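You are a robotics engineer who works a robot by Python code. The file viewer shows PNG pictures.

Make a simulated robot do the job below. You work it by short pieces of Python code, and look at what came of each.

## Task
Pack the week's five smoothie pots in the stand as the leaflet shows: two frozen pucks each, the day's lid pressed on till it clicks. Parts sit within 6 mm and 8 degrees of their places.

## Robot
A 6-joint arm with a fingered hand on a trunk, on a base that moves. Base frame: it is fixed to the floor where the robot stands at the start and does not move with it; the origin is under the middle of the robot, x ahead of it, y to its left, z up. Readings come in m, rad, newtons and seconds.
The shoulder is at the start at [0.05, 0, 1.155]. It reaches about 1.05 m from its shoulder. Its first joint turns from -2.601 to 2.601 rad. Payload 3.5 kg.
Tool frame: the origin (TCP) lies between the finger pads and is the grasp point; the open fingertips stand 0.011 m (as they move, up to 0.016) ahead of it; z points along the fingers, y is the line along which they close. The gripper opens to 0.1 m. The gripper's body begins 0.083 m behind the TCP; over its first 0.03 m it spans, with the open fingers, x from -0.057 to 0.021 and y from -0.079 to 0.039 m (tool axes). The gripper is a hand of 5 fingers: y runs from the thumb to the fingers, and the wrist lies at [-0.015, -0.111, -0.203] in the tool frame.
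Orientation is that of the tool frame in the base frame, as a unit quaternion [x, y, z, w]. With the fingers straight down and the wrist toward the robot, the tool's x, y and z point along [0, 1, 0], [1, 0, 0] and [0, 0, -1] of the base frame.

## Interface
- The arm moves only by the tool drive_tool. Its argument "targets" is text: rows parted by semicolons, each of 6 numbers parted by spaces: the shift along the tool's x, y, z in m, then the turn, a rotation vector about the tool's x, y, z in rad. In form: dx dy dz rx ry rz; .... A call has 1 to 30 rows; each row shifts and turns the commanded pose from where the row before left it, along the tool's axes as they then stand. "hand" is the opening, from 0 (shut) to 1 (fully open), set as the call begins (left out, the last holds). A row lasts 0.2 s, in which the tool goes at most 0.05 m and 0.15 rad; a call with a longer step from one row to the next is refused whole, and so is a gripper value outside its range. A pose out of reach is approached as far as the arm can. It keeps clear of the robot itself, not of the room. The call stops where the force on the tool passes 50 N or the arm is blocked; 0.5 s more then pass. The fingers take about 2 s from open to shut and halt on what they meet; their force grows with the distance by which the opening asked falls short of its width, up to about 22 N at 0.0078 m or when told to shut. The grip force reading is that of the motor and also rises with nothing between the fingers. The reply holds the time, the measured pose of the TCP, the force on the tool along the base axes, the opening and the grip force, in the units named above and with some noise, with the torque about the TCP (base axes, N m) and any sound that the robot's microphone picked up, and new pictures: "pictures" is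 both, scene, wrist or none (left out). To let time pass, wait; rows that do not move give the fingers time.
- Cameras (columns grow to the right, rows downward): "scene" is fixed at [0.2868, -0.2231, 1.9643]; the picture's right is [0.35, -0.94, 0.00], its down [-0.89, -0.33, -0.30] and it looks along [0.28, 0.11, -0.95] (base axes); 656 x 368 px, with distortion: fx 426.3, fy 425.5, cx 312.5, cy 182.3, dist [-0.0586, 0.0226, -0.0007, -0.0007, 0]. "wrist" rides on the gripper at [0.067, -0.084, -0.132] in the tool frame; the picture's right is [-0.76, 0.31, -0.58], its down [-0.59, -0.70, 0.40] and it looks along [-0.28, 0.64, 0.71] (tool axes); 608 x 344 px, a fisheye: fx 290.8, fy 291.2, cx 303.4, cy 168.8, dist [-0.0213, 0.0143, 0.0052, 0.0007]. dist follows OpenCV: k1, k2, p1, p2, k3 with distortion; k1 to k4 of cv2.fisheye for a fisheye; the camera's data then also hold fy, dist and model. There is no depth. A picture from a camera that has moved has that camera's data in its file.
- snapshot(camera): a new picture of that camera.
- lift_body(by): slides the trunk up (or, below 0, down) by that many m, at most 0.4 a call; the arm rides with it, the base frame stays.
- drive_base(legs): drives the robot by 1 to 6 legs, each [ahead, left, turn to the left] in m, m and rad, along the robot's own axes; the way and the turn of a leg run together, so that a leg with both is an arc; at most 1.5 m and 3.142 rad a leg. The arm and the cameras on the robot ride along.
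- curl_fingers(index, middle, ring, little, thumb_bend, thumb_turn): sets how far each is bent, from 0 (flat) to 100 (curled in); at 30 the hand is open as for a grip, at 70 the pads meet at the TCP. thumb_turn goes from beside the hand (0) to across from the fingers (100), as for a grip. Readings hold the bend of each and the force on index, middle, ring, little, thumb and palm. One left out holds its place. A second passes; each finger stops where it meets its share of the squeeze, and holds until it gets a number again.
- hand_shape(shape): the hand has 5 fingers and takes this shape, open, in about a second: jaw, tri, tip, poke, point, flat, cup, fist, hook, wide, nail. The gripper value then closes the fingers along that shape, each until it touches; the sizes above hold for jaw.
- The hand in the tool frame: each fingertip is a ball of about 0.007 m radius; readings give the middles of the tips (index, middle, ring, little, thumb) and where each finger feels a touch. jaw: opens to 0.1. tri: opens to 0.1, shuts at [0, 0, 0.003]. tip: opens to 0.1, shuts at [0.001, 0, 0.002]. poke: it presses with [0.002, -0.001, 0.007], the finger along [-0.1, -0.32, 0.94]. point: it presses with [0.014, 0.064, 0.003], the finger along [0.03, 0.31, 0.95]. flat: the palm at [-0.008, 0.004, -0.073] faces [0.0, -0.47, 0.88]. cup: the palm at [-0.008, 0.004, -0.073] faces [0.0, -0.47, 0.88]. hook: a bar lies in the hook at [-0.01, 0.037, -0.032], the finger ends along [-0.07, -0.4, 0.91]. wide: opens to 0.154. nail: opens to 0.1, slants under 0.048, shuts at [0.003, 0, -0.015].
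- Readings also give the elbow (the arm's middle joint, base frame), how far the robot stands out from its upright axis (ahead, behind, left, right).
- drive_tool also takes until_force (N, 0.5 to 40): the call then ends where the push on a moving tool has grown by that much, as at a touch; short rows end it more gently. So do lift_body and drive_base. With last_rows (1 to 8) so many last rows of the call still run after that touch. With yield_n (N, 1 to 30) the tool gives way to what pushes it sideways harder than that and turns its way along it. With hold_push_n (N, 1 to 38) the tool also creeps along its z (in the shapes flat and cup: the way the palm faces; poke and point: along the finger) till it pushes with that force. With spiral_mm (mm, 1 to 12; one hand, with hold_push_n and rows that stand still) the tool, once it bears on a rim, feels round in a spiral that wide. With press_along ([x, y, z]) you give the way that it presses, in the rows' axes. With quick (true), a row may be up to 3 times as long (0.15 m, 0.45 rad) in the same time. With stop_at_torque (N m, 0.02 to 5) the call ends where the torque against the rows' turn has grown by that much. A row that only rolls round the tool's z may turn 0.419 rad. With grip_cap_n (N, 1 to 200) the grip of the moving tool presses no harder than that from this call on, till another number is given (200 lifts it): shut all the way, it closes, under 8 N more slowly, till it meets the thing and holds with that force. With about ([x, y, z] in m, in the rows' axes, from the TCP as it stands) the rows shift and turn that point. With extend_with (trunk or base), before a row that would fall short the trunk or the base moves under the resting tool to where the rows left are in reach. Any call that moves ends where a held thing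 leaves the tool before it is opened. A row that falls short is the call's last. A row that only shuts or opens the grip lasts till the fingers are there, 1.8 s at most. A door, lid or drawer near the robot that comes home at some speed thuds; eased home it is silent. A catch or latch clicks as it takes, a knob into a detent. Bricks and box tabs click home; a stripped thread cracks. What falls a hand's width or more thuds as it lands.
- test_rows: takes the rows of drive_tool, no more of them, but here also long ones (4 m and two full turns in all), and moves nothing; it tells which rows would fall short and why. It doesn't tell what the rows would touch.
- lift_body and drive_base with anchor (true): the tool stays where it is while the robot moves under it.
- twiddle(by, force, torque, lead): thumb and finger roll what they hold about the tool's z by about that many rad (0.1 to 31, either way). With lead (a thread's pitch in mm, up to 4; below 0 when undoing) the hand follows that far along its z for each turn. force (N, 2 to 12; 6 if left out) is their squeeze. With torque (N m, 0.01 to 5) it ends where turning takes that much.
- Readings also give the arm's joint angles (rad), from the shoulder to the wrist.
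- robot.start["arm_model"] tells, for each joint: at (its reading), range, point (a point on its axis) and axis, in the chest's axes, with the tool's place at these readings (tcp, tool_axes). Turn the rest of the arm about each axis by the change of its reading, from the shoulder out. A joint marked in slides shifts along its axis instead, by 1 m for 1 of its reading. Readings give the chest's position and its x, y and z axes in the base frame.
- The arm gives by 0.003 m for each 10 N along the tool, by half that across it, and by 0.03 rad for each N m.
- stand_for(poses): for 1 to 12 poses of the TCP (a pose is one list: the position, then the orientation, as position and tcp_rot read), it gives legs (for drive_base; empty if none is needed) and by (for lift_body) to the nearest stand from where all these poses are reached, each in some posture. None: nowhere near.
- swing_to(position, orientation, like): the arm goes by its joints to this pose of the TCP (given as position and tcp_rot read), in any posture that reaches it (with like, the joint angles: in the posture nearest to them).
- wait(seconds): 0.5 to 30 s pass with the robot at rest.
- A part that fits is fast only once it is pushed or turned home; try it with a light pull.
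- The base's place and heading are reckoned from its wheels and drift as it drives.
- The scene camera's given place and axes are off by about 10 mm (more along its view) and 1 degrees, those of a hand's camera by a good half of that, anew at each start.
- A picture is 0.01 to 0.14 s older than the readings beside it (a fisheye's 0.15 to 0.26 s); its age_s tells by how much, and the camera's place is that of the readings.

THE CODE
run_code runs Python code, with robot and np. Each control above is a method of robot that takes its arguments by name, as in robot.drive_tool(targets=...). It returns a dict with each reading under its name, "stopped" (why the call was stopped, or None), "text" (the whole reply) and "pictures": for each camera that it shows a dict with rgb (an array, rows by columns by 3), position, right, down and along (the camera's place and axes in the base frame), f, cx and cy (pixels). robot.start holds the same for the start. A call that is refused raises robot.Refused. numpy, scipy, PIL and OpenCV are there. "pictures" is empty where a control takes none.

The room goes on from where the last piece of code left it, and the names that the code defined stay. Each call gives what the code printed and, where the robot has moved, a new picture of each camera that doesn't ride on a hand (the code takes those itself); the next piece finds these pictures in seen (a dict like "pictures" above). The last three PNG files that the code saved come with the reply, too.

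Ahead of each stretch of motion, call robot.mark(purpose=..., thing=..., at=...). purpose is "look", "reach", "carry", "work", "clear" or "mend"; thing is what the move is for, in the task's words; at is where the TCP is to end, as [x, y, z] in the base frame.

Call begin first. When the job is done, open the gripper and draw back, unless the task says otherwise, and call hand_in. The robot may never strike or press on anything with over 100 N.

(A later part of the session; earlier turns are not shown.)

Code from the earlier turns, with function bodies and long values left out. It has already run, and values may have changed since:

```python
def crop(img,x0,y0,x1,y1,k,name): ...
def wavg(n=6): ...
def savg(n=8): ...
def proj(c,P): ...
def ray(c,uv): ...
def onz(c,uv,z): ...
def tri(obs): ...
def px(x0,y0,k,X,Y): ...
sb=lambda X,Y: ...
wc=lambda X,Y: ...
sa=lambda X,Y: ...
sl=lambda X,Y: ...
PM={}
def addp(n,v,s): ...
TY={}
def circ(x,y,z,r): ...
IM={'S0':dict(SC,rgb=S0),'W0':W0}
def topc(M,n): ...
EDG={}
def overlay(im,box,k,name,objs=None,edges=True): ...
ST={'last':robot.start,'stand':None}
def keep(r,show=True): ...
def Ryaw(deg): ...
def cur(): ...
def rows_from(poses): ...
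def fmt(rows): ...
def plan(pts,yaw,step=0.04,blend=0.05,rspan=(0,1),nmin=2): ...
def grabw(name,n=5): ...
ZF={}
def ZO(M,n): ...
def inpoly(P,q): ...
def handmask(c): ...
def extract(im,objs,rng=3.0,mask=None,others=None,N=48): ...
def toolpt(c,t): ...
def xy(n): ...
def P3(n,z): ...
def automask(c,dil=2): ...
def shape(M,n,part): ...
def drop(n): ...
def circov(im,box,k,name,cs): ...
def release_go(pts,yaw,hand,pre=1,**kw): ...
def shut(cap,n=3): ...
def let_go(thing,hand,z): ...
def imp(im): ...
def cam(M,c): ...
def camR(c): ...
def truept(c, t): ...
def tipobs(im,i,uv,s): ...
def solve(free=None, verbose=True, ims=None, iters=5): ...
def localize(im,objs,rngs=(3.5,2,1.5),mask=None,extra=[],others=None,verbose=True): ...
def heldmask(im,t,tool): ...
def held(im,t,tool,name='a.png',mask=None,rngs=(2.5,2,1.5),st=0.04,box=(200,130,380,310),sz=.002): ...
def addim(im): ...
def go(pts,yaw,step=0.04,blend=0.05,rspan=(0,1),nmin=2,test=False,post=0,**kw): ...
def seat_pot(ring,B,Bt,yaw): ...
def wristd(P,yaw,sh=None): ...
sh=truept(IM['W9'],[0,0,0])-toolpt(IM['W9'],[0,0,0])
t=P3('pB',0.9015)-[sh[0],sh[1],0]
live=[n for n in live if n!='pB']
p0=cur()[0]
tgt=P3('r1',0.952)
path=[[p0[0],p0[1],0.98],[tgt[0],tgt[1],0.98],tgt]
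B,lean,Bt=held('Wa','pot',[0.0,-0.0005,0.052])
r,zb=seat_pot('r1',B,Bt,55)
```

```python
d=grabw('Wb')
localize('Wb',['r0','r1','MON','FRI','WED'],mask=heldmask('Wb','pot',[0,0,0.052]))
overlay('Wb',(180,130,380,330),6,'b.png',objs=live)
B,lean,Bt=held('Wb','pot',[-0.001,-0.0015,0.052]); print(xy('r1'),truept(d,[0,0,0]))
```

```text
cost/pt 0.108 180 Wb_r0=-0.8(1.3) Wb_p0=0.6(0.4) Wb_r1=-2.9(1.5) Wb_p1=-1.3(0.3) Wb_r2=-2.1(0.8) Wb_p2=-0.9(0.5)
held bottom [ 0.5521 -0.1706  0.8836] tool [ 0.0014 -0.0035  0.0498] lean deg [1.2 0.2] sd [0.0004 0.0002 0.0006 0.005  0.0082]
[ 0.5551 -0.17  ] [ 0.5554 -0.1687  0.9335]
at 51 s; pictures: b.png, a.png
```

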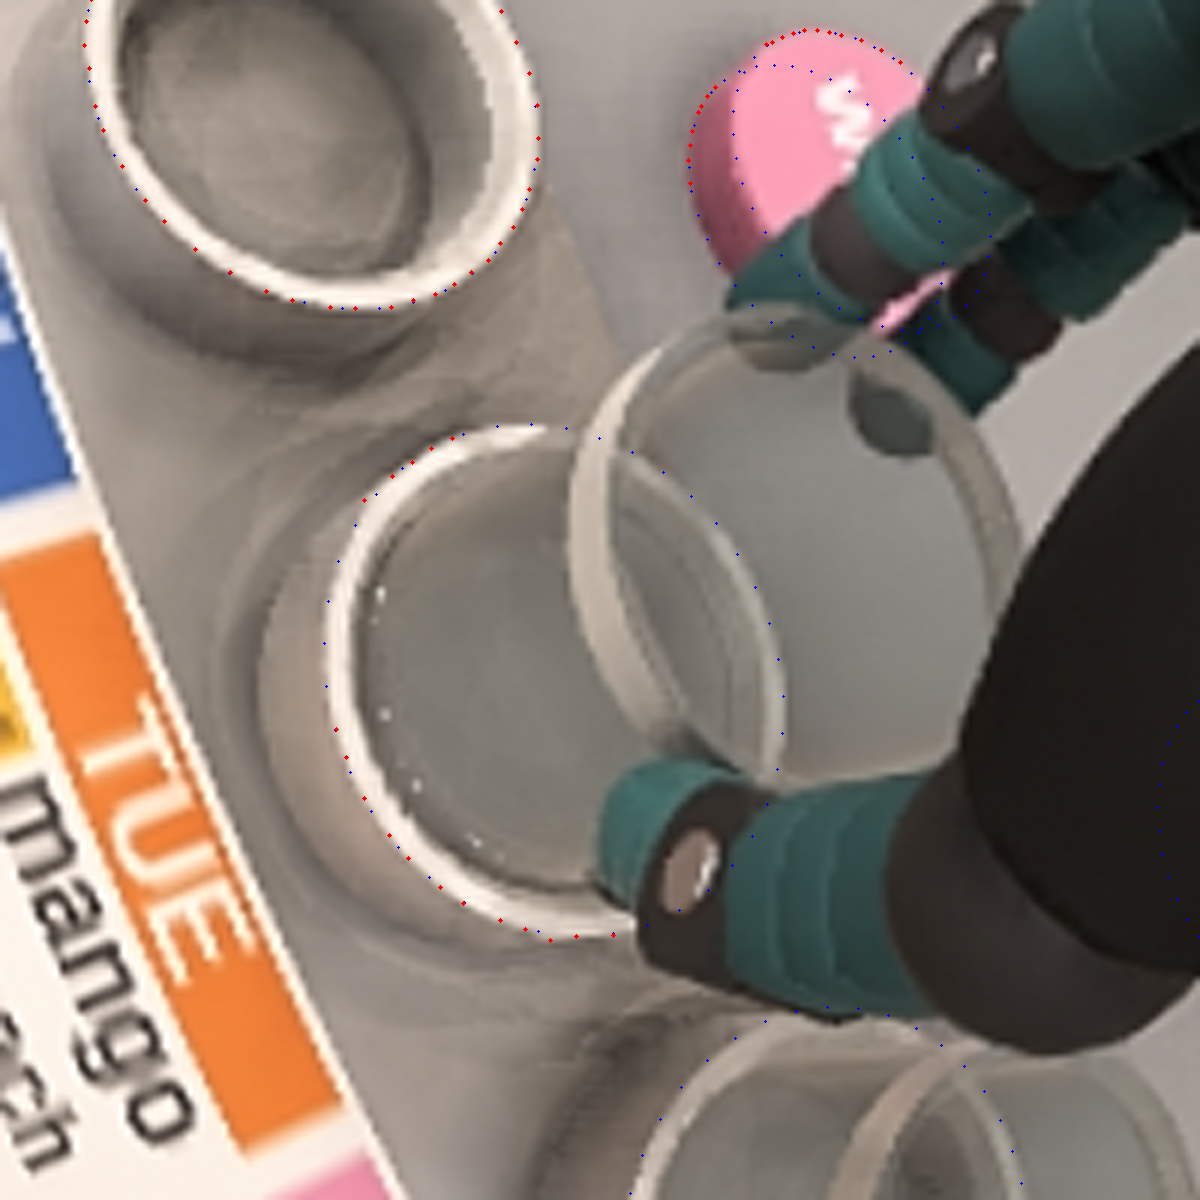

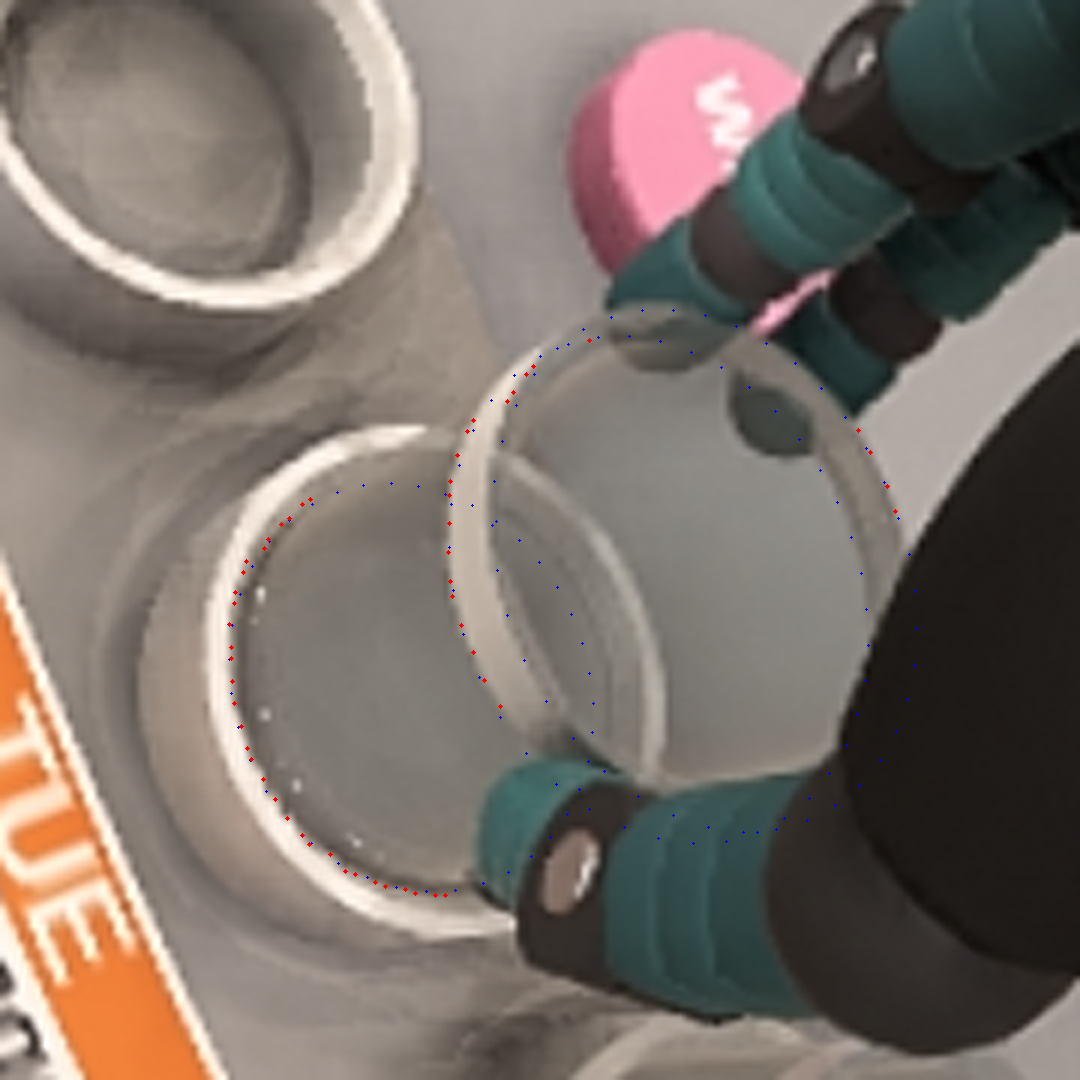

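```python
p0=cur()[0]
r=go([[p0[0]+0.0003,p0[1]-0.0008,p0[2]-0.003],[p0[0]+0.0003,p0[1]-0.0008,0.910]],55,step=0.005,blend=0.002,until_force=5)
print(r['position'][2]-0.0518)
```

```text
t 52.4 p [ 0.5547 -0.1668  0.9169] yaw 54.8 tilt [0.001 0.004] F [0.2, 0.0, 2.8] T [0.02, 0.01, -0.01] w 0.0433 ff [5.0, 5.1, 0.1, 0.1, 10.5, 0.1] stop stopped in row 7: the force on the tool changed by as much as was asked; the commanded pose now lies on the row's line, as far along as the tool got ['touch: [[0.0077, 0.0224, 0.0038], [-0.0066, 0.023, 0.0041], -, -, [0.0007, -0.0282, 0.0027]]', "stopped in row 7: the force on the tool changed by as much as was asked; the commanded pose now lies on the row's line, as far along as the tool got"]
0.8651000000000001
at 52 s; pictures: scene
```

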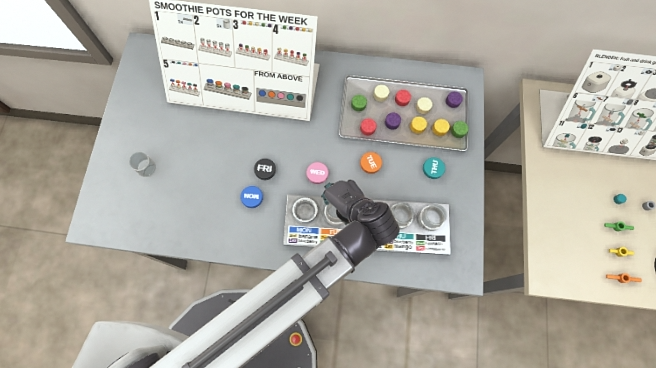

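```python
for k in [k for k in EDG if k[0]=='Wb']: EDG.pop(k)
let_go('pot',0.72,0.96); p0=cur()[0]
path=[[p0[0],p0[1],0.98],[0.58,0.11,0.985],P3('pA',0.975),P3('pA',0.902)]
print(min(wristd(P,np.degrees(np.arctan2(R[1,1],R[0,1]))) for P,R in plan(path,78,0.045,0.05,(0.08,0.5))))
robot.mark(purpose='reach',thing='pot',at=P3('pA',0.902).tolist())
go(path,78,step=0.045,blend=0.05,rspan=(0.08,0.5))
d=grabw('Wc'); overlay('Wc',(0,0,608,344),2,'a.png',objs=live)
```

```text
t 54.1 p [ 0.5547 -0.1667  0.9164] yaw 54.8 tilt [0.001 0.004] F [0.4, -0.9, -0.4] T [0.01, -0.01, 0.03] w 0.0724 ff [0.1, 0.0, 0.0, 0.0, 0.0, 0.0] stop None ['mean force: [-0.04, -0.26, 0.59]']
0.4928512825228236
t 58.6 p [0.4926 0.3656 0.9007] yaw 77.9 tilt [-0.    -0.002] F [-0.4, -0.5, 0.8] T [-0.01, -0.01, 0.02] w 0.0724 ff [0.0, 0.0, 0.0, 0.0, 0.0, 0.0] stop None []
at 59 s; pictures: scene, a.png
```

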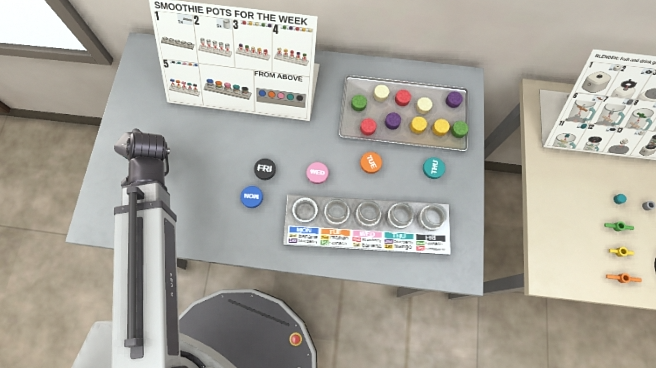

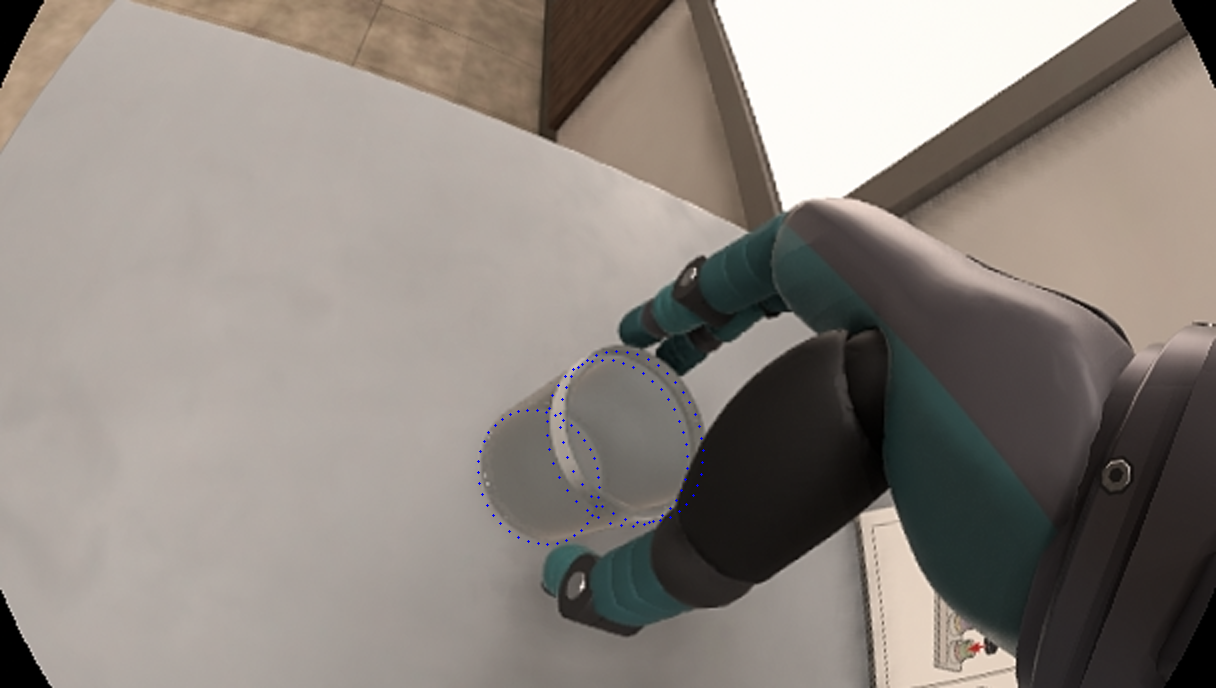

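```python
shut(9)
live=[n for n in live if n!='pA']
robot.mark(purpose='carry',thing='pot',at=P3('r0',0.915).tolist())
p0=cur()[0]; tgt=P3('r0',0.952)
path=[[p0[0],p0[1],0.97],[0.565,0.12,0.975],[tgt[0],tgt[1],0.98],tgt]
print(min(wristd(P,np.degrees(np.arctan2(R[1,1],R[0,1]))) for P,R in plan(path,72,0.04,0.04,(0.5,0.9))))
go(path,72,step=0.04,blend=0.04,rspan=(0.5,0.9),post=1)
d=grabw('Wd')
localize('Wd',['r0','MON','FRI','WED'],mask=heldmask('Wd','pot',[0,0,0.052]))
overlay('Wd',(0,0,420,344),3,'b.png',objs=live)
B,lean,Bt=held('Wd','pot',[0.0,-0.0005,0.052]); print(xy('r0'))
```

```text
t 60.7 p [0.4926 0.3656 0.9006] yaw 77.9 tilt [-0.    -0.004] F [0.4, -0.7, 0.2] T [0.02, 0.01, -0.03] w 0.0506 ff [0.0, 6.5, 0.1, 0.0, 6.5, 0.0] stop None ['mean force: [-0.04, -0.05, -0.07]', 'touch: [-, [-0.0071, 0.0238, 0.004], -, -, [0.0014, -0.0265, 0.0025]]']
  grip 9.1 [0.0073, 0.0341, 0.0038] [-0.0093, 0.0282, 0.0038] [0.0012, -0.0314, 0.0029]
0.487960420975714
t 64.4 p [0.548  0.0141 0.9768] yaw 73.9 tilt [-0.005 -0.005] F [-0.1, 0.8, -0.1] T [0.03, 0.02, -0.03] w 0.0485 ff [0.3, 7.2, 0.1, 0.0, 7.5, 0.0] stop None ['touch: [-, [-0.007, 0.0229, 0.0039], -, -, [-0.0002, -0.0263, 0.0029]]', "out of reach, approached as far as the arm can: row 12 (row 12: the arm would meet the robot's body; short by 0.006 m and 0.0 rad)"]
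cost/pt 0.185 60 Wd_r0=-2.3(1.9) Wd_p0=0.3(0.6) Wd_r1=-3.2(2.0) Wd_p1=-0.7(0.6) Wd_r2=-1.6(1.0) Wd_p2=-1.0(0.5)
held bottom [0.547  0.0135 0.9247] tool [0.002  0.0003 0.0508] lean deg [0.9 0. ] sd [0.0003 0.0003 0.0006 0.0052 0.0063]
[ 0.5307 -0.0919]
at 64 s; pictures: scene, b.png, a.png
```

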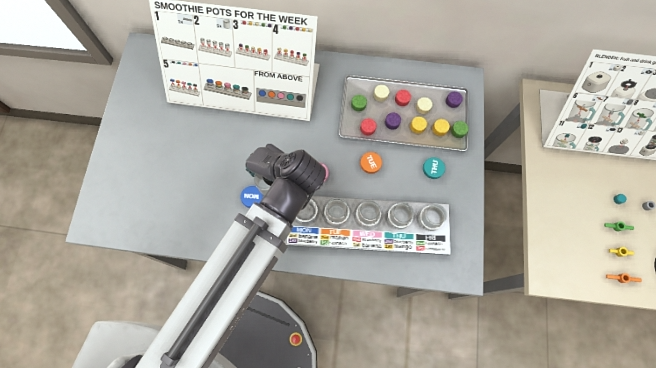

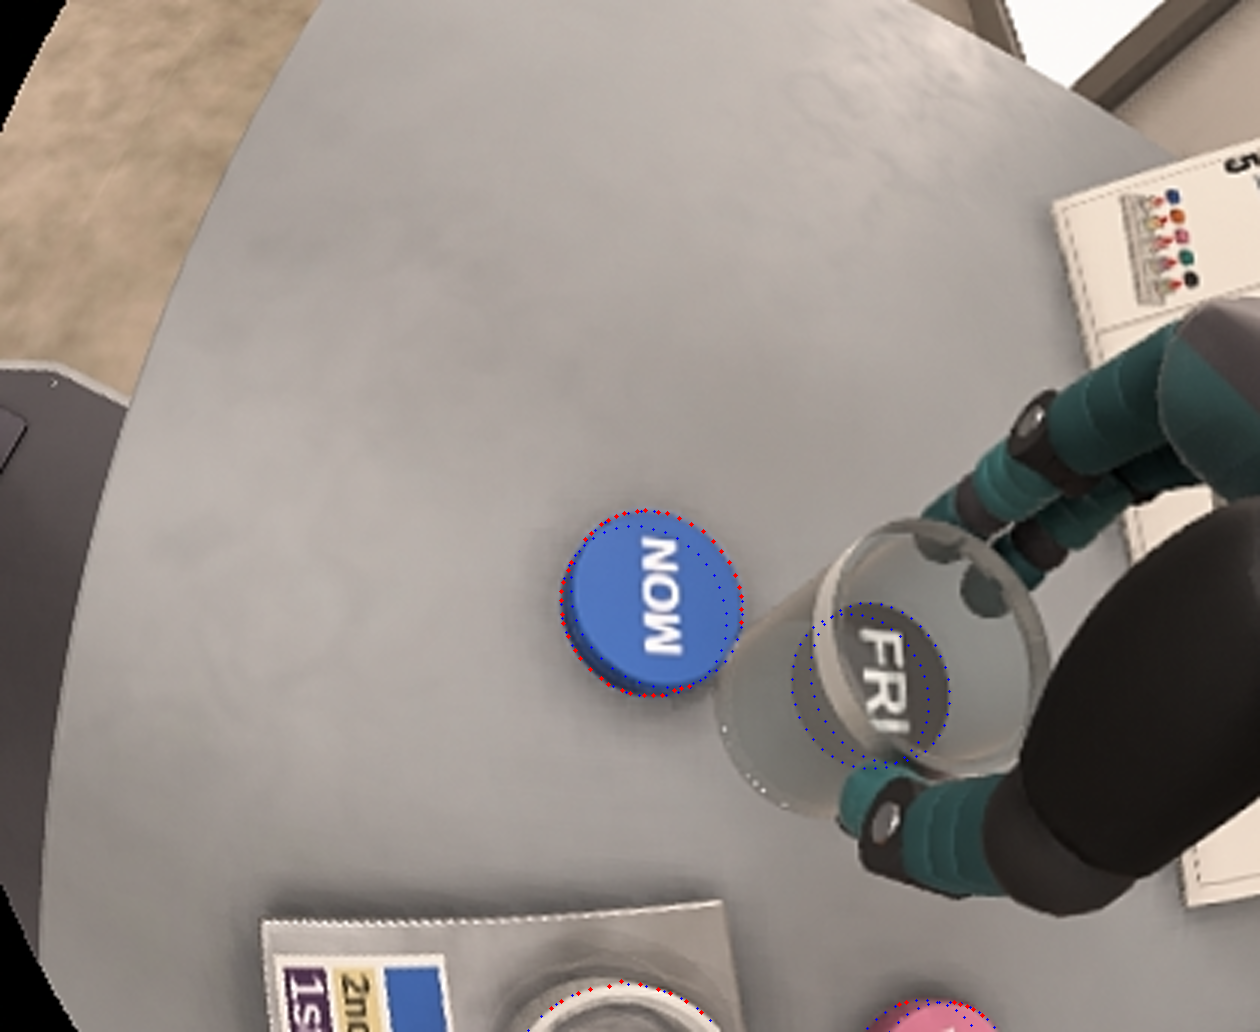

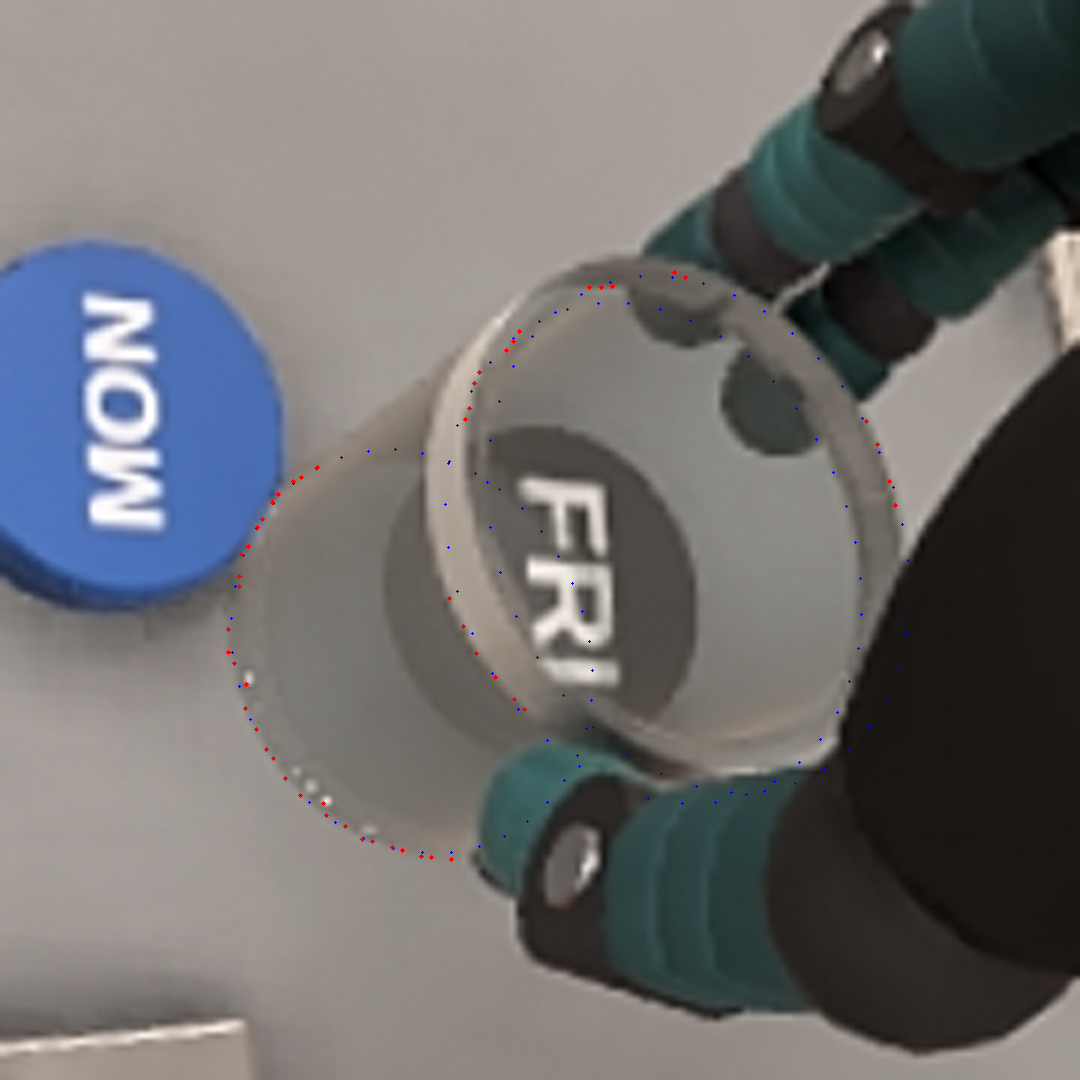

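```python
print(ST['last']['text'])
def testpose(P,yaw):
    return robot.test_rows(targets=fmt(rows_from([(np.array(P),Ryaw(yaw))])))['text'].split('\nfingertips')[0]
for yaw in (55,60,63,66,70):
    for z in (0.975,0.91): print(yaw,z,round(wristd(P3('r0',z),yaw),3),testpose(P3('r0',z),yaw))
```

```text
time_s: 64.4
position: [0.548, 0.0141, 0.9768]
tcp_rot: [0.14, 0.99, -0.003, -0.002]
contact_force: [-0.1, 0.8, -0.1]
ft_torque: [0.03, 0.02, -0.03]
gripper_width: 0.0485
gripper_force: 9.2
shape: tri
bend: [50.0, 53.0, 100.0, 100.0, 51.0, 100.0]
finger forces: [0.3, 7.2, 0.1, 0.0, 7.5, 0.0]
fingertips: [[0.0074, 0.0319, 0.0039], [-0.008, 0.0282, 0.0033], [-0.0234, -0.0194, -0.0551], [-0.0317, -0.0174, -0.0631], [0.0001, -0.0323, 0.0027]]
touch: [-, [-0.007, 0.0229, 0.0039], -, -, [-0.0002, -0.0263, 0.0029]]
joint angles: [0.197, 1.623, 0.0, 0.012, 0.637, -1.564, -1.471]
elbow: [0.4357, -0.0772, 1.1762]
out of reach, approached as far as the arm can: row 12 (row 12: the arm would meet the robot's body; short by 0.006 m and 0.0 rad)
joints allow a turn about the tool's z of: [0.0, 0.0]
trunk travel left (down, up): [-0.65, 0.06]
robot x, y, heading: [0.002, -0.0011, 0.001]
stands out: [0.614, 0.31, 0.31, 0.31]
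chest position: [-0.001, 0.0011, 1.1552]
chest axes: [[1.0, 0.0, 0.0008], [0.0, 1.0, -0.0005], [-0.0008, 0.0005, 1.0]]
55 0.975 0.47 would fall short: row 1 (row 1: joint 3 at its end (1 is at the shoulder); short by 0.07 m and 0.209 rad; no clear posture reaches the last pose from here; it does with the base -0.071 m ahead and 0.071 to the left; it does with the tool turned by [-0.209, 0.157, 0.0] rad about the base axes; with extend_with the robot looks for a place from which the rows are in reach)
55 0.91 0.471 would fall short: row 1 (row 1: joint 3 at its end (1 is at the shoulder); short by 0.084 m and 0.209 rad; no clear posture reaches the last pose from here; it does with the base 0.0 m ahead and 0.1 to the left; it does with the tool turned by [-0.209, 0.157, 0.0] rad about the base axes; with extend_with the robot looks for a place from which the rows are in reach)
60 0.975 0.479 would fall short: row 1 (row 1: joint 3 at its end (1 is at the shoulder); short by 0.012 m and 0.035 rad; no clear posture reaches the last pose from here; it does with the base -0.071 m ahead and 0.071 to the left; it does with the tool turned by [0.454, -0.262, 0.0] rad about the base axes; with extend_with the robot looks for a place from which the rows are in reach)
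60 0.91 0.481 every row is in reach
63 0.975 0.485 every row is in reach
63 0.91 0.487 every row is in reach
66 0.975 0.491 would fall short: row 1 (row 1: the arm would meet the robot's body; short by 0.092 m and 0.122 rad; the last pose is in reach with the trunk moved by 0.05 m; with extend_with the robot looks for a place from which the rows are in reach)
66 0.91 0.492 every row is in reach
70 0.975 0.499 would fall short: row 1 (row 1: the arm would meet the robot's body; short by 0.101 m and 0.07 rad; the last pose is in reach with the trunk moved by 0.05 m; with extend_with the robot looks for a place from which the rows are in reach)
70 0.91 0.5 every row is in reach
at 64 s; pictures: scene
```

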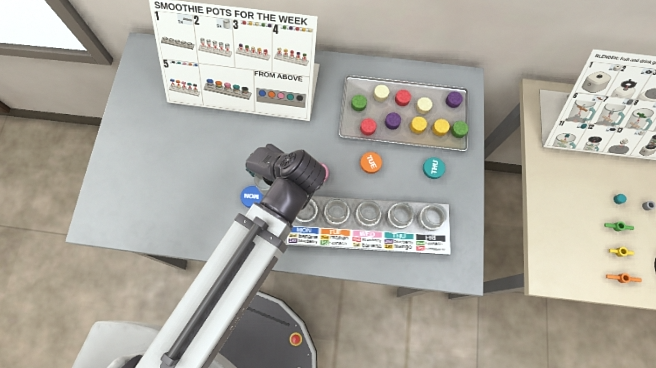

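```python
for k in [k for k in EDG if k[0]=='Wd']: EDG.pop(k)
off=Ryaw(64)@np.array([0.002,0.001,0]); tgt=P3('r0',0.95)-off
path=[[0.545,-0.045,0.958],tgt]
rows=rows_from(plan(path,64,0.03,0.04)); tx=robot.test_rows(targets=fmt(rows))['text']; print(tx[:300])
assert tx.startswith('every')
go(path,64,step=0.03,blend=0.04,post=1)
d=grabw('We')
localize('We',['r0','MON','FRI','WED'],mask=heldmask('We','pot',[0,0,0.052]))
overlay('We',(0,0,420,344),3,'b.png',objs=live)
B,lean,Bt=held('We','pot',[0.002,0.0025,0.0515]); print(xy('r0'))
```

```text
every row is in reach
fingertips at the last pose, as now bent (base frame): [[0.539, -0.061, 0.946], [0.551, -0.072, 0.946], [0.544, -0.121, 1.005], [0.553, -0.123, 1.013], [0.518, -0.122, 0.946]]
t 65.9 p [ 0.5317 -0.0941  0.9491] yaw 64.1 tilt [0.007 0.003] F [-0.4, 0.3, -0.2] T [-0.01, -0.01, -0.05] w 0.0485 ff [0.2, 7.1, 0.0, 0.1, 7.4, 0.0] stop None ['touch: [-, [-0.0057, 0.0231, 0.0036], -, -, [0.0015, -0.0266, 0.0025]]']
cost/pt 0.124 105 We_r0=0.5(1.9) We_p0=0.2(0.5) We_r1=-1.5(2.0) We_p1=-0.6(0.5) We_r2=-1.5(1.2) We_p2=0.4(0.7)
held bottom [ 0.5307 -0.0926  0.8988] tool [0.0026 0.0009 0.0508] lean deg [ 0.4 -0.1] sd [0.0003 0.0003 0.0006 0.0056 0.0063]
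[ 0.5307 -0.0919]
at 66 s; pictures: scene, b.png, a.png
```

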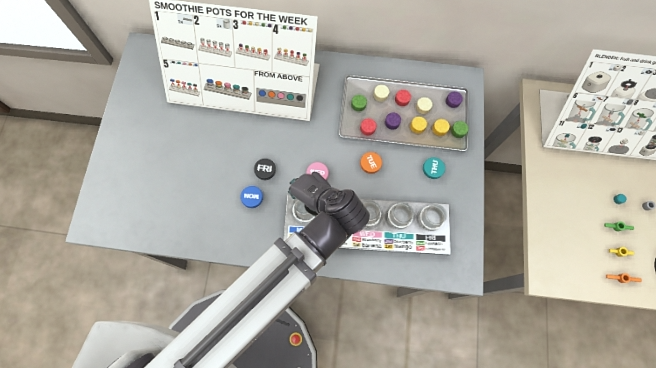

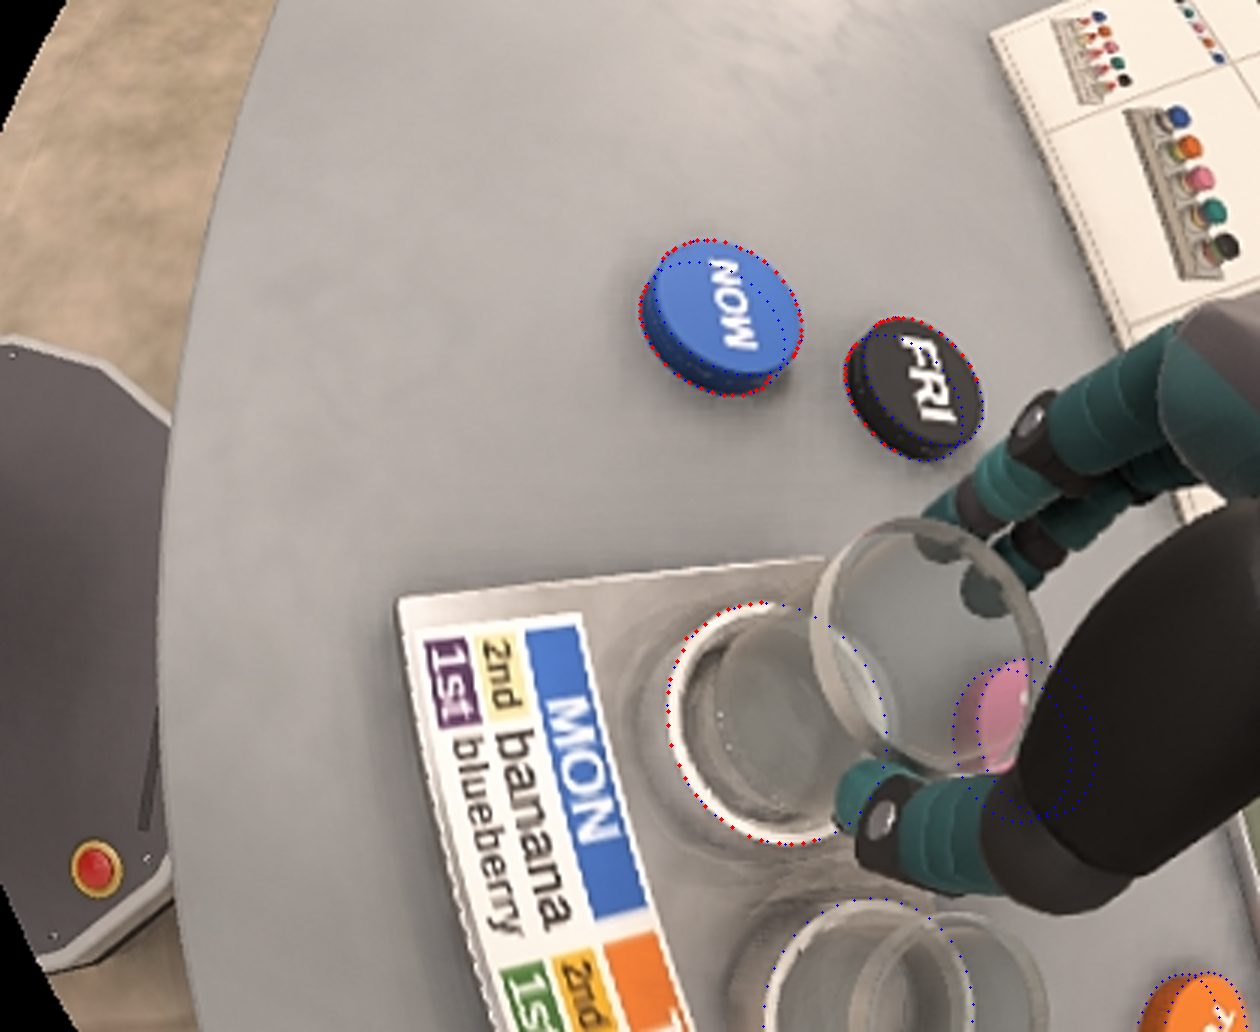

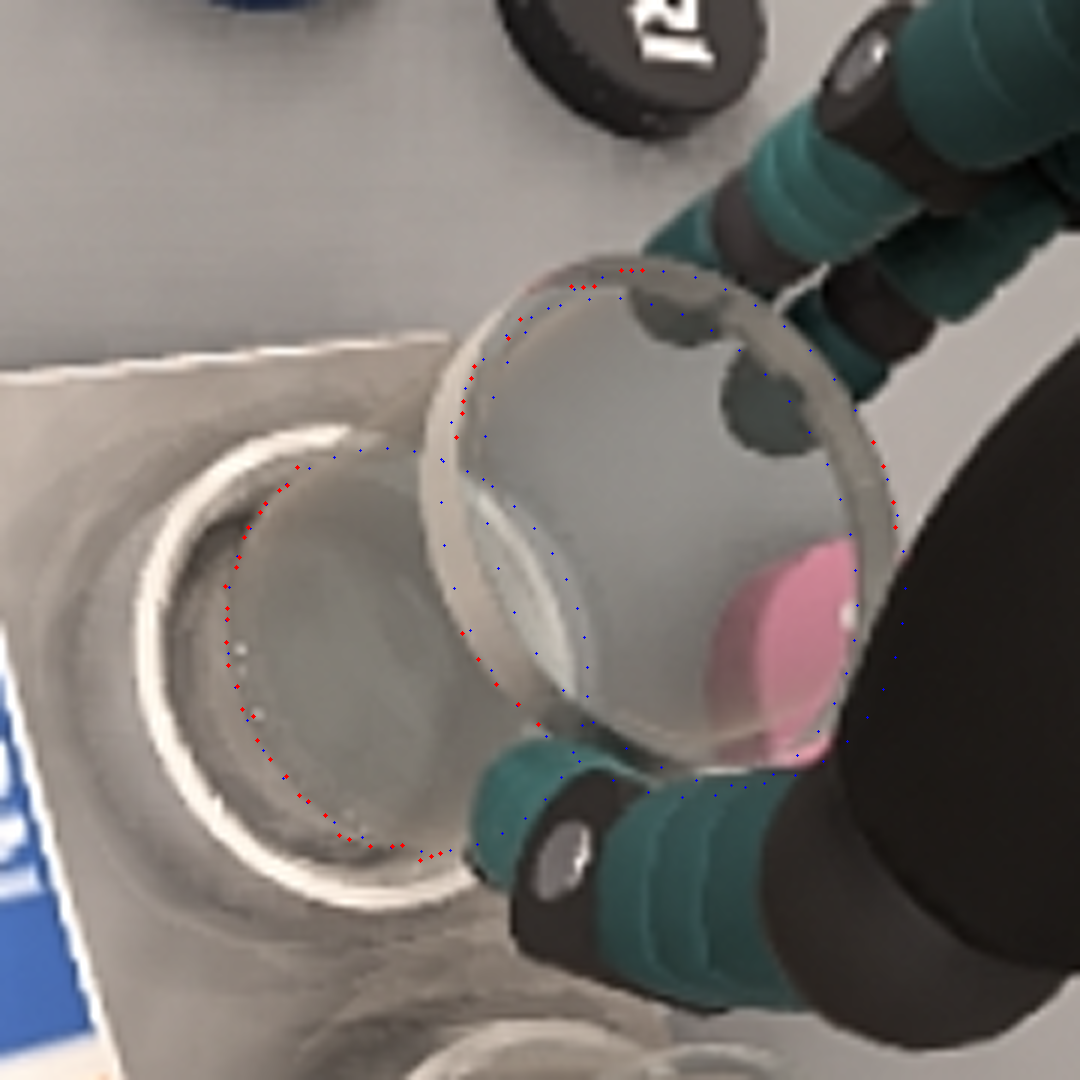

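```python
p0=cur()[0]
r=go([[p0[0],p0[1]+0.0002,p0[2]-0.010],[p0[0],p0[1]+0.0002,0.909]],64,step=0.005,blend=0.005,until_force=4.5)
print(r['position'][2]-0.0512)
```

```text
t 68.5 p [ 0.532  -0.0928  0.9143] yaw 64.2 tilt [-0.    -0.002] F [0.8, 0.4, 0.8] T [0.02, -0.05, -0.02] w 0.0491 ff [0.2, 8.6, 0.0, 0.0, 7.4, 0.0] stop stopped in row 10: the force on the tool changed by as much as was asked; the commanded pose now lies on the row's line, as far along as the tool got ['touch: [-, [-0.0076, 0.0227, 0.0035], -, -, [0.0011, -0.0259, 0.0034]]', "stopped in row 10: the force on the tool changed by as much as was asked; the commanded pose now lies on the row's line, as far along as the tool got"]
0.8631
at 69 s; pictures: scene
```

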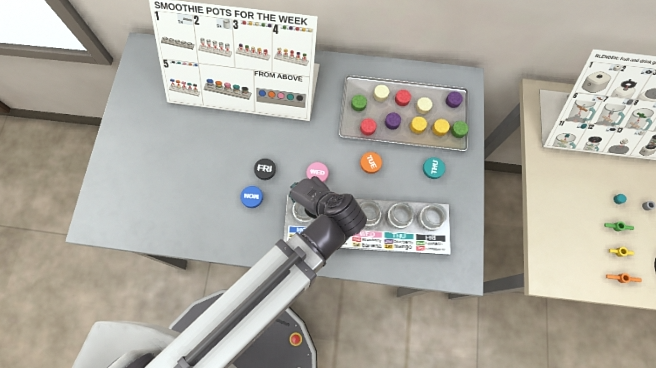

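```python
let_go('pot',0.72,0.965); p0=cur()[0]
go([[p0[0],p0[1],0.945],[p0[0]+0.04,p0[1]-0.01,0.985]],62,step=0.03,blend=0.02,post=1)
solve()
pucks=[n for n in TY if TY[n]=='puck']; rings=['r0','r1','r2','r3','r4']; lids=['MON','TUE','WED','THU','FRI']
def wr(P,yaw,sh):
    v=np.array(P)+Ryaw(yaw)@[-0.015,-0.111,-0.203]-sh
    return np.linalg.norm(v),(yaw-np.degrees(np.arctan2(v[1],v[0]))+180)%360-180
YS=np.arange(-90,130,2)
res=[]
for sx in np.arange(0.0,0.25,0.01):
    for sy in np.arange(-0.75,0.35,0.025):
        sh=np.array([sx,sy,1.155])
        far=max(np.hypot(np.linalg.norm(xy(n)-sh[:2])-0.112,0.075) for n in pucks)
        if far>0.80: continue
        need=[]
        for n in rings:
            ok=[abs(wr(P3(n,0.945),y,sh)[1]) for y in YS if wr(P3(n,0.945),y,sh)[0]>0.492]
            need.append(min(ok) if ok else 999)
        res.append((max(need),sx,sy,far,need))
res.sort(key=lambda a:a[0])
for a in res[:14]: print(np.round(a[:4],3),np.round(a[4]))
print([ (np.round(a[:4],3),np.round(a[4])) for a in res if a[2]>-0.45][:4])
d=grabw('Wf'); crop(d['rgb'],0,0,608,344,2,'a.png')
```

```text
t 70.2 p [ 0.5316 -0.0927  0.9142] yaw 64.2 tilt [-0.    -0.002] F [0.8, 0.8, -0.2] T [0.0, -0.01, 0.04] w 0.0735 ff [0.1, 0.0, 0.0, 0.0, 0.0, 0.0] stop None ['mean force: [0.52, 0.18, 0.11]']
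t 71.4 p [ 0.5644 -0.1007  0.9773] yaw 62.2 tilt [ 0.002 -0.   ] F [0.8, 0.0, 0.6] T [0.01, -0.01, 0.03] w 0.0728 ff [0.0, 0.0, 0.1, 0.0, 0.0, 0.0] stop None ["out of reach, approached as far as the arm can: row 4 (row 4: the arm would meet the robot's body; short by 0.01 m and 0.0 rad)"]
cost/pt 0.15 6116 sp0=0.3(2.2) sr0=3.8(2.5) wp0=-5.0(0.5) wr0=-1.4(1.5) sp1=1.4(2.9) sr1=-16.1(1.9) wp1=0.7(0.5) wr1=-5.8(1.4) sp2=16.3(1.9) sr2=-6.7(1.6) wp2=-6.0(1.2) wr2=-1.9(1.6) zt=848.9(1.4) ringR=32.0(0.1) ringH=36.9(0.3) lidR=29.1(0.1) lidH=13.3(0.2) puckR=20.8(0.1) puckH=23.0(0.2) potR=26.1(0.1) potH=57.6(0.3) potRb=25.5(0.1) trayH=4.2(0.3) bandH=7.4(0.3) sbias=-79.6(36.4) sbiasr=74.3(42.6) wbias=-15.9(42.5)
[67.508  0.09  -0.475  0.798] [32. 53. 65. 68. 62.]
[68.678  0.11  -0.525  0.791] [ 1. 44. 60. 68. 69.]
[68.734  0.1   -0.5    0.791] [22. 50. 64. 69. 65.]
[69.93   0.12  -0.55   0.793] [ 1. 37. 57. 67. 70.]
[70.4    0.09  -0.45   0.795] [46. 62. 69. 70. 65.]
[71.114  0.13  -0.575  0.795] [ 1. 29. 54. 66. 71.]
[71.618  0.1   -0.475  0.788] [38. 59. 68. 72. 68.]
[72.245  0.14  -0.6    0.797] [ 1. 14. 49. 65. 72.]
[72.769  0.11  -0.5    0.782] [31. 56. 67. 73. 72.]
[73.869  0.12  -0.525  0.782] [16. 51. 66. 74. 73.]
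[74.096  0.17  -0.65   0.797] [ 0.  0. 40. 62. 74.]
[74.411  0.09  -0.425  0.794] [55. 69. 74. 73. 65.]
[74.633  0.24  -0.75   0.799] [ 1.  0.  1. 53. 75.]
[75.705  0.2   -0.7    0.8  ] [ 0.  1. 26. 58. 76.]
[(array([70.4  ,  0.09 , -0.45 ,  0.795]), array([46., 62., 69., 70., 65.])), (array([74.411,  0.09 , -0.425,  0.794]), array([55., 69., 74., 73., 65.])), (array([76.578,  0.1  , -0.45 ,  0.786]), array([50., 68., 75., 77., 69.])), (array([79.34 ,  0.09 , -0.4  ,  0.792]), array([64., 76., 79., 76., 64.]))]
at 71 s; pictures: scene, a.png
```

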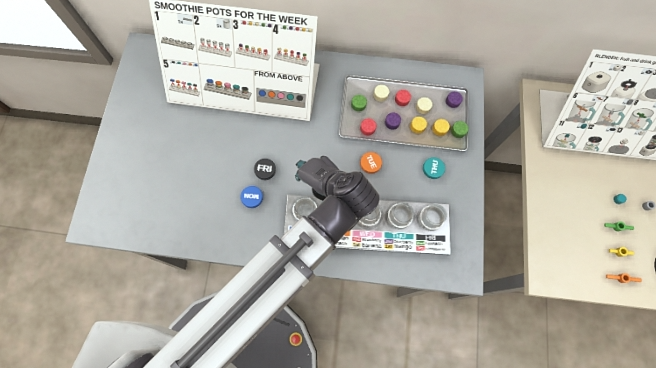

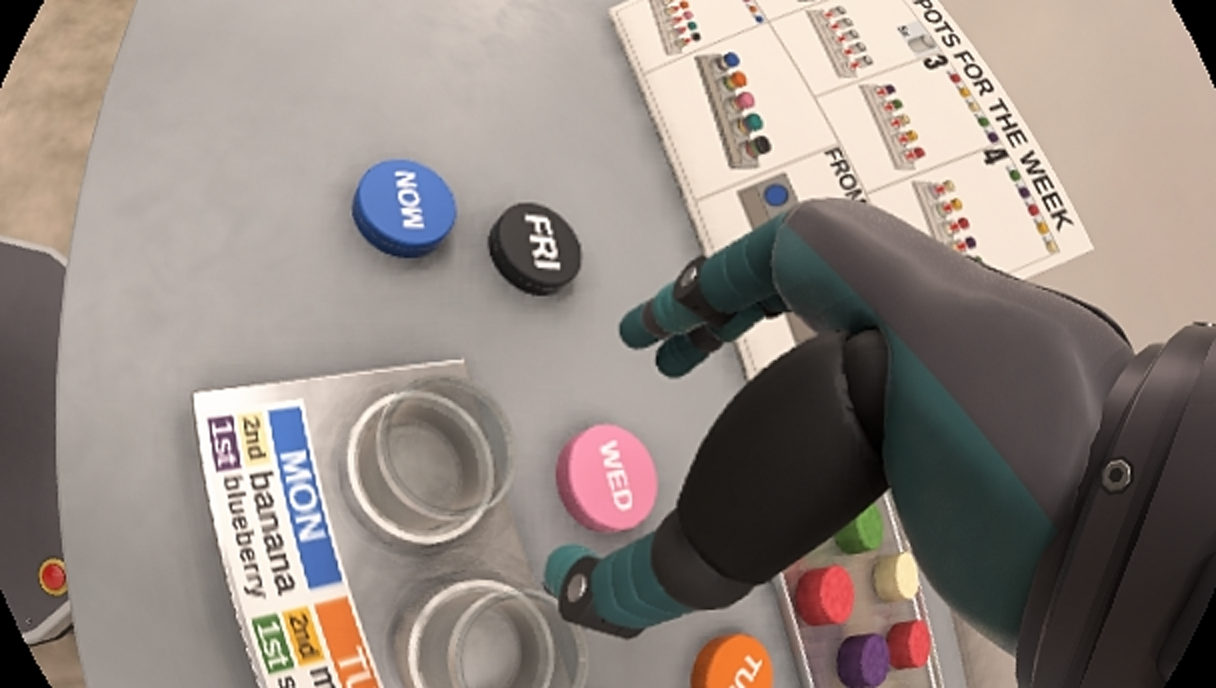

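```python
CM=lambda im:cam(PM,IM[im])
cR,e=tri([(CM('W1'),px(10,0,5,1232,503)),(CM('W5'),px(100,60,4,778,273)),(CM('W3'),px(100,60,4,966,247)),(CM('W4'),px(100,60,4,1026,178)),(CM('S0'),sa(1226,762))]); print(cR,np.array(e))
cL,e=tri([(CM('W7'),px(0,0,3,386,125)),(CM('W6'),px(0,0,3,488,60)),(CM('W8'),px(0,0,3,794,179)),(CM('S0'),sa(88,636))]); print(cL,np.array(e))
zr=(cR[2]+cL[2])/2
TR=[onz(CM('S0'),sa(*q),zr) for q in [(152,92),(1245,210),(1233,776),(78,641)]]; print(np.array(TR))
def segd(p,a,b):
    t=np.clip((p-a)@(b-a)/((b-a)@(b-a)),0,1); return np.linalg.norm(p-a-t*(b-a))
def clear(n,yaw,left,w=0.056):
    R=Ryaw(yaw)[:2,:2]; tips=[xy(n)+R@q for q in ([.009,w/2+.007],[-.009,w/2+.007],[0,-w/2-.007],[.009,w/2+.011],[-.009,w/2+.011],[0,-w/2-.011])]
    a=min([np.linalg.norm(t-xy(m))-.0208-.008 for t in tips for m in left if m!=n]+[.05])
    b=min(segd(t,TR[i][:2],TR[(i+1)%4][:2])-.009 for t in tips[:3] for i in range(4))
    return a,b
sh2=np.array([0.10,-0.50,1.155])
order=[('b1','r0'),('g1','r1'),('c1','r2'),('y1','r3'),('s1','r4'),('c2','r0'),('y2','r1'),('s2','r2'),('b2','r3'),('g2','r4')]
left=list(pucks)
for n,rg in order:
    print(n,' '.join(f'{y}:{clear(n,y,left)[0]*1000:.0f}/{clear(n,y,left)[1]*1000:.0f}' for y in range(-20,100,10) if wr(P3(n,0.872),y,sh2)[0]<0.803))
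    print('   ',rg,[y for y in range(20,110,2) if wr(P3(rg,0.945),y,sh2)[0]>0.492 and wr(P3(rg,0.945),y,sh2)[1]<80][::30],[y for y in range(20,110,2) if wr(P3(rg,0.945),y,sh2)[1]<80][-1])
    left.remove(n)
```

```text
[ 0.8576 -0.443   0.8564] [0.0016 0.0009 0.0001 0.0014 0.0012]
[ 0.7705 -0.1013  0.8584] [0.0007 0.0009 0.0007 0.0009]
[[ 0.96   -0.0539  0.8574]
 [ 1.0463 -0.3993  0.8574]
 [ 0.8521 -0.4457  0.8574]
 [ 0.7673 -0.0986  0.8574]]
b1 -20:12/24 -10:12/21 0:13/19 10:11/18 20:13/18 30:16/20 40:21/22 50:25/25 60:21/29 70:15/34 80:10/39 90:6/45
    r0 [60] 108
g1 -20:5/17 -10:9/22 0:14/28 10:19/29 20:14/23 30:11/17 40:11/12 50:12/8 60:16/4
    r1 [76] 104
c1 -10:26/6 0:32/6 10:38/7 20:36/6 30:30/6
    r2 [80] 94
y1 -20:-3/21 -10:-5/18 0:-3/16 10:-4/15 20:-4/16 30:-2/17 40:4/19 50:10/22 60:16/26 70:9/31 80:3/36 90:-2/42
    r3 [76] 86
s1 -20:50/-3 -10:50/-6 0:50/-8 10:50/-9 20:50/-8 30:50/-7 40:50/-5 50:50/-2 60:50/2 70:50/7 80:50/12 90:50/18
    r4 [64] 78
c2 -20:27/34 -10:32/32 0:35/32 10:29/32 20:23/32 30:16/32 40:10/33 50:4/34
    r0 [60] 108
y2 -20:6/22 -10:12/19 0:19/17 10:25/16 20:30/16 30:25/17 40:20/20 50:14/23 60:7/27 70:1/32 80:-6/36
    r1 [76] 104
s2 -20:50/17 -10:50/15 0:50/15 10:50/15 20:50/15 30:50/15 40:50/15
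    r2 [80] 94
b2 -20:43/4 -10:37/2 0:32/2 10:28/2 20:27/2
    r3 [76] 86
g2 -20:50/-7 -10:50/-7 0:50/-1 10:50/4 20:50/10 30:50/5 40:50/-0 50:50/-5 60:50/-8 70:50/-4
    r4 [64] 78
at 71 s; pictures: none, as the robot has not moved
```

```python
addp('floorH',0.015,0.002)
for i,n in enumerate(['pA','pB','pC','pD','pE']):
    q='q%d'%i; TY[q]='pot'; ZF[q]=lambda M:M['floorH']; addp(q+'x',PM['r%dx'%i],.0008); addp(q+'y',PM['r%dy'%i],.0008)
pots=['q%d'%i for i in range(5)]; live=rings+pots+lids+pucks
robot.mark(purpose='reach',thing='blueberry puck',at=P3('b1',0.8735).tolist())
path=[[0.79,-0.21,0.975]]
rows=rows_from(plan(path,50,0.04,rspan=(0,0.5))); tx=robot.test_rows(targets=fmt(rows))['text']; print(tx[:200]); assert tx.startswith('every')
go(path,50,step=0.04,rspan=(0,0.5),hand=0.57)
r=robot.drive_base(legs=[[0.047,-0.499,0]],anchor=True); keep(r); print(r['text'])
```

```text
every row is in reach
fingertips at the last pose, as now bent (base frame): [[0.811, -0.174, 0.971], [0.825, -0.184, 0.97], [0.797, -0.241, 1.014], [0.805, -0.246, 1.023], [0.761, -0.246, 0.971]]
t 73.6 p [ 0.7918 -0.2125  0.9746] yaw 49.8 tilt [-0.002  0.001] F [-0.5, 0.0, -0.7] T [-0.02, -0.02, 0.03] w 0.0566 ff [0.0, 0.1, 0.1, 0.1, 0.0, 0.0] stop None []
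t 84.2 p [ 0.7892 -0.2122  0.9734] yaw 49.9 tilt [0.001 0.002] F [-1.2, -0.3, -0.2] T [0.04, 0.0, 0.02] w 0.0566 ff [0.0, 0.0, 0.0, 0.0, 0.1, 0.1] stop None []
time_s: 84.2
position: [0.7892, -0.2122, 0.9734]
tcp_rot: [0.343, 0.939, 0.001, 0.0]
contact_force: [-1.2, -0.3, -0.2]
ft_torque: [0.04, 0.0, 0.02]
gripper_width: 0.0566
gripper_force: 0.0
shape: tri
bend: [48.0, 48.0, 94.0, 96.0, 47.0, 100.0]
finger forces: [0.0, 0.0, 0.0, 0.0, 0.1, 0.1]
fingertips: [[0.0089, 0.0349, 0.0039], [-0.0094, 0.0349, 0.0033], [-0.0238, -0.0169, -0.0405], [-0.0329, -0.0168, -0.0484], [0.0001, -0.0365, 0.0034]]
joint angles: [-0.295, 1.604, 0.0, 0.183, 0.382, -1.07, -0.665]
elbow: [0.6321, -0.3356, 1.1725]
trunk travel left (down, up): [-0.65, 0.06]
robot x, y, heading: [0.0464, -0.5004, 0.003]
stands out: [0.806, 0.318, 0.338, 0.31]
chest position: [0.0466, -0.502, 1.1553]
chest axes: [[1.0, 0.0036, 0.0004], [-0.0036, 1.0, -0.0012], [-0.0005, 0.0012, 1.0]]
at 84 s; pictures: scene
```

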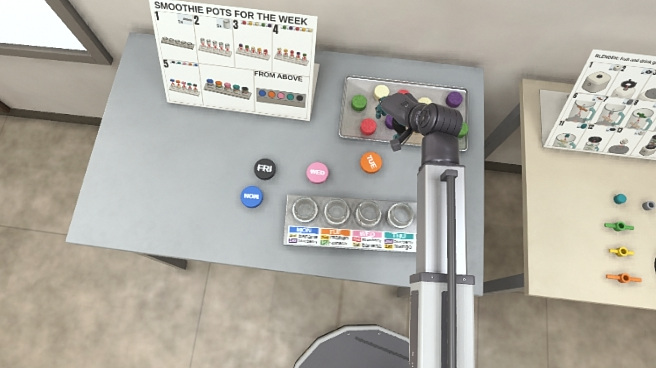

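```python
ST['stand']='B2'; addp('B2_x',0,.02); addp('B2_y',0,.02); addp('B2_a',0,.02)
d=grabw('Wg'); addim('Wg'); overlay('Wg',(0,0,608,344),2,'b.png',objs=live)
sp=['B2_x','B2_y','B2_a']
localize('Wg',lids+pucks,rngs=(8,5,3,1.5),extra=sp,others=live)
overlay('Wg',(0,0,608,344),2,'a.png',objs=live)
```

```text
cost/pt 0.185 237 B2_x=-0.5(1.1) B2_y=-8.3(1.1) B2_a=-8.0(3.0) Wg_r0=-1.6(1.5) Wg_p0=-0.0(1.0) Wg_r1=-0.8(1.2) Wg_p1=-0.0(1.0) Wg_r2=-0.2(3.0) Wg_p2=-0.2(0.4)
at 84 s; pictures: b.png, a.png
```

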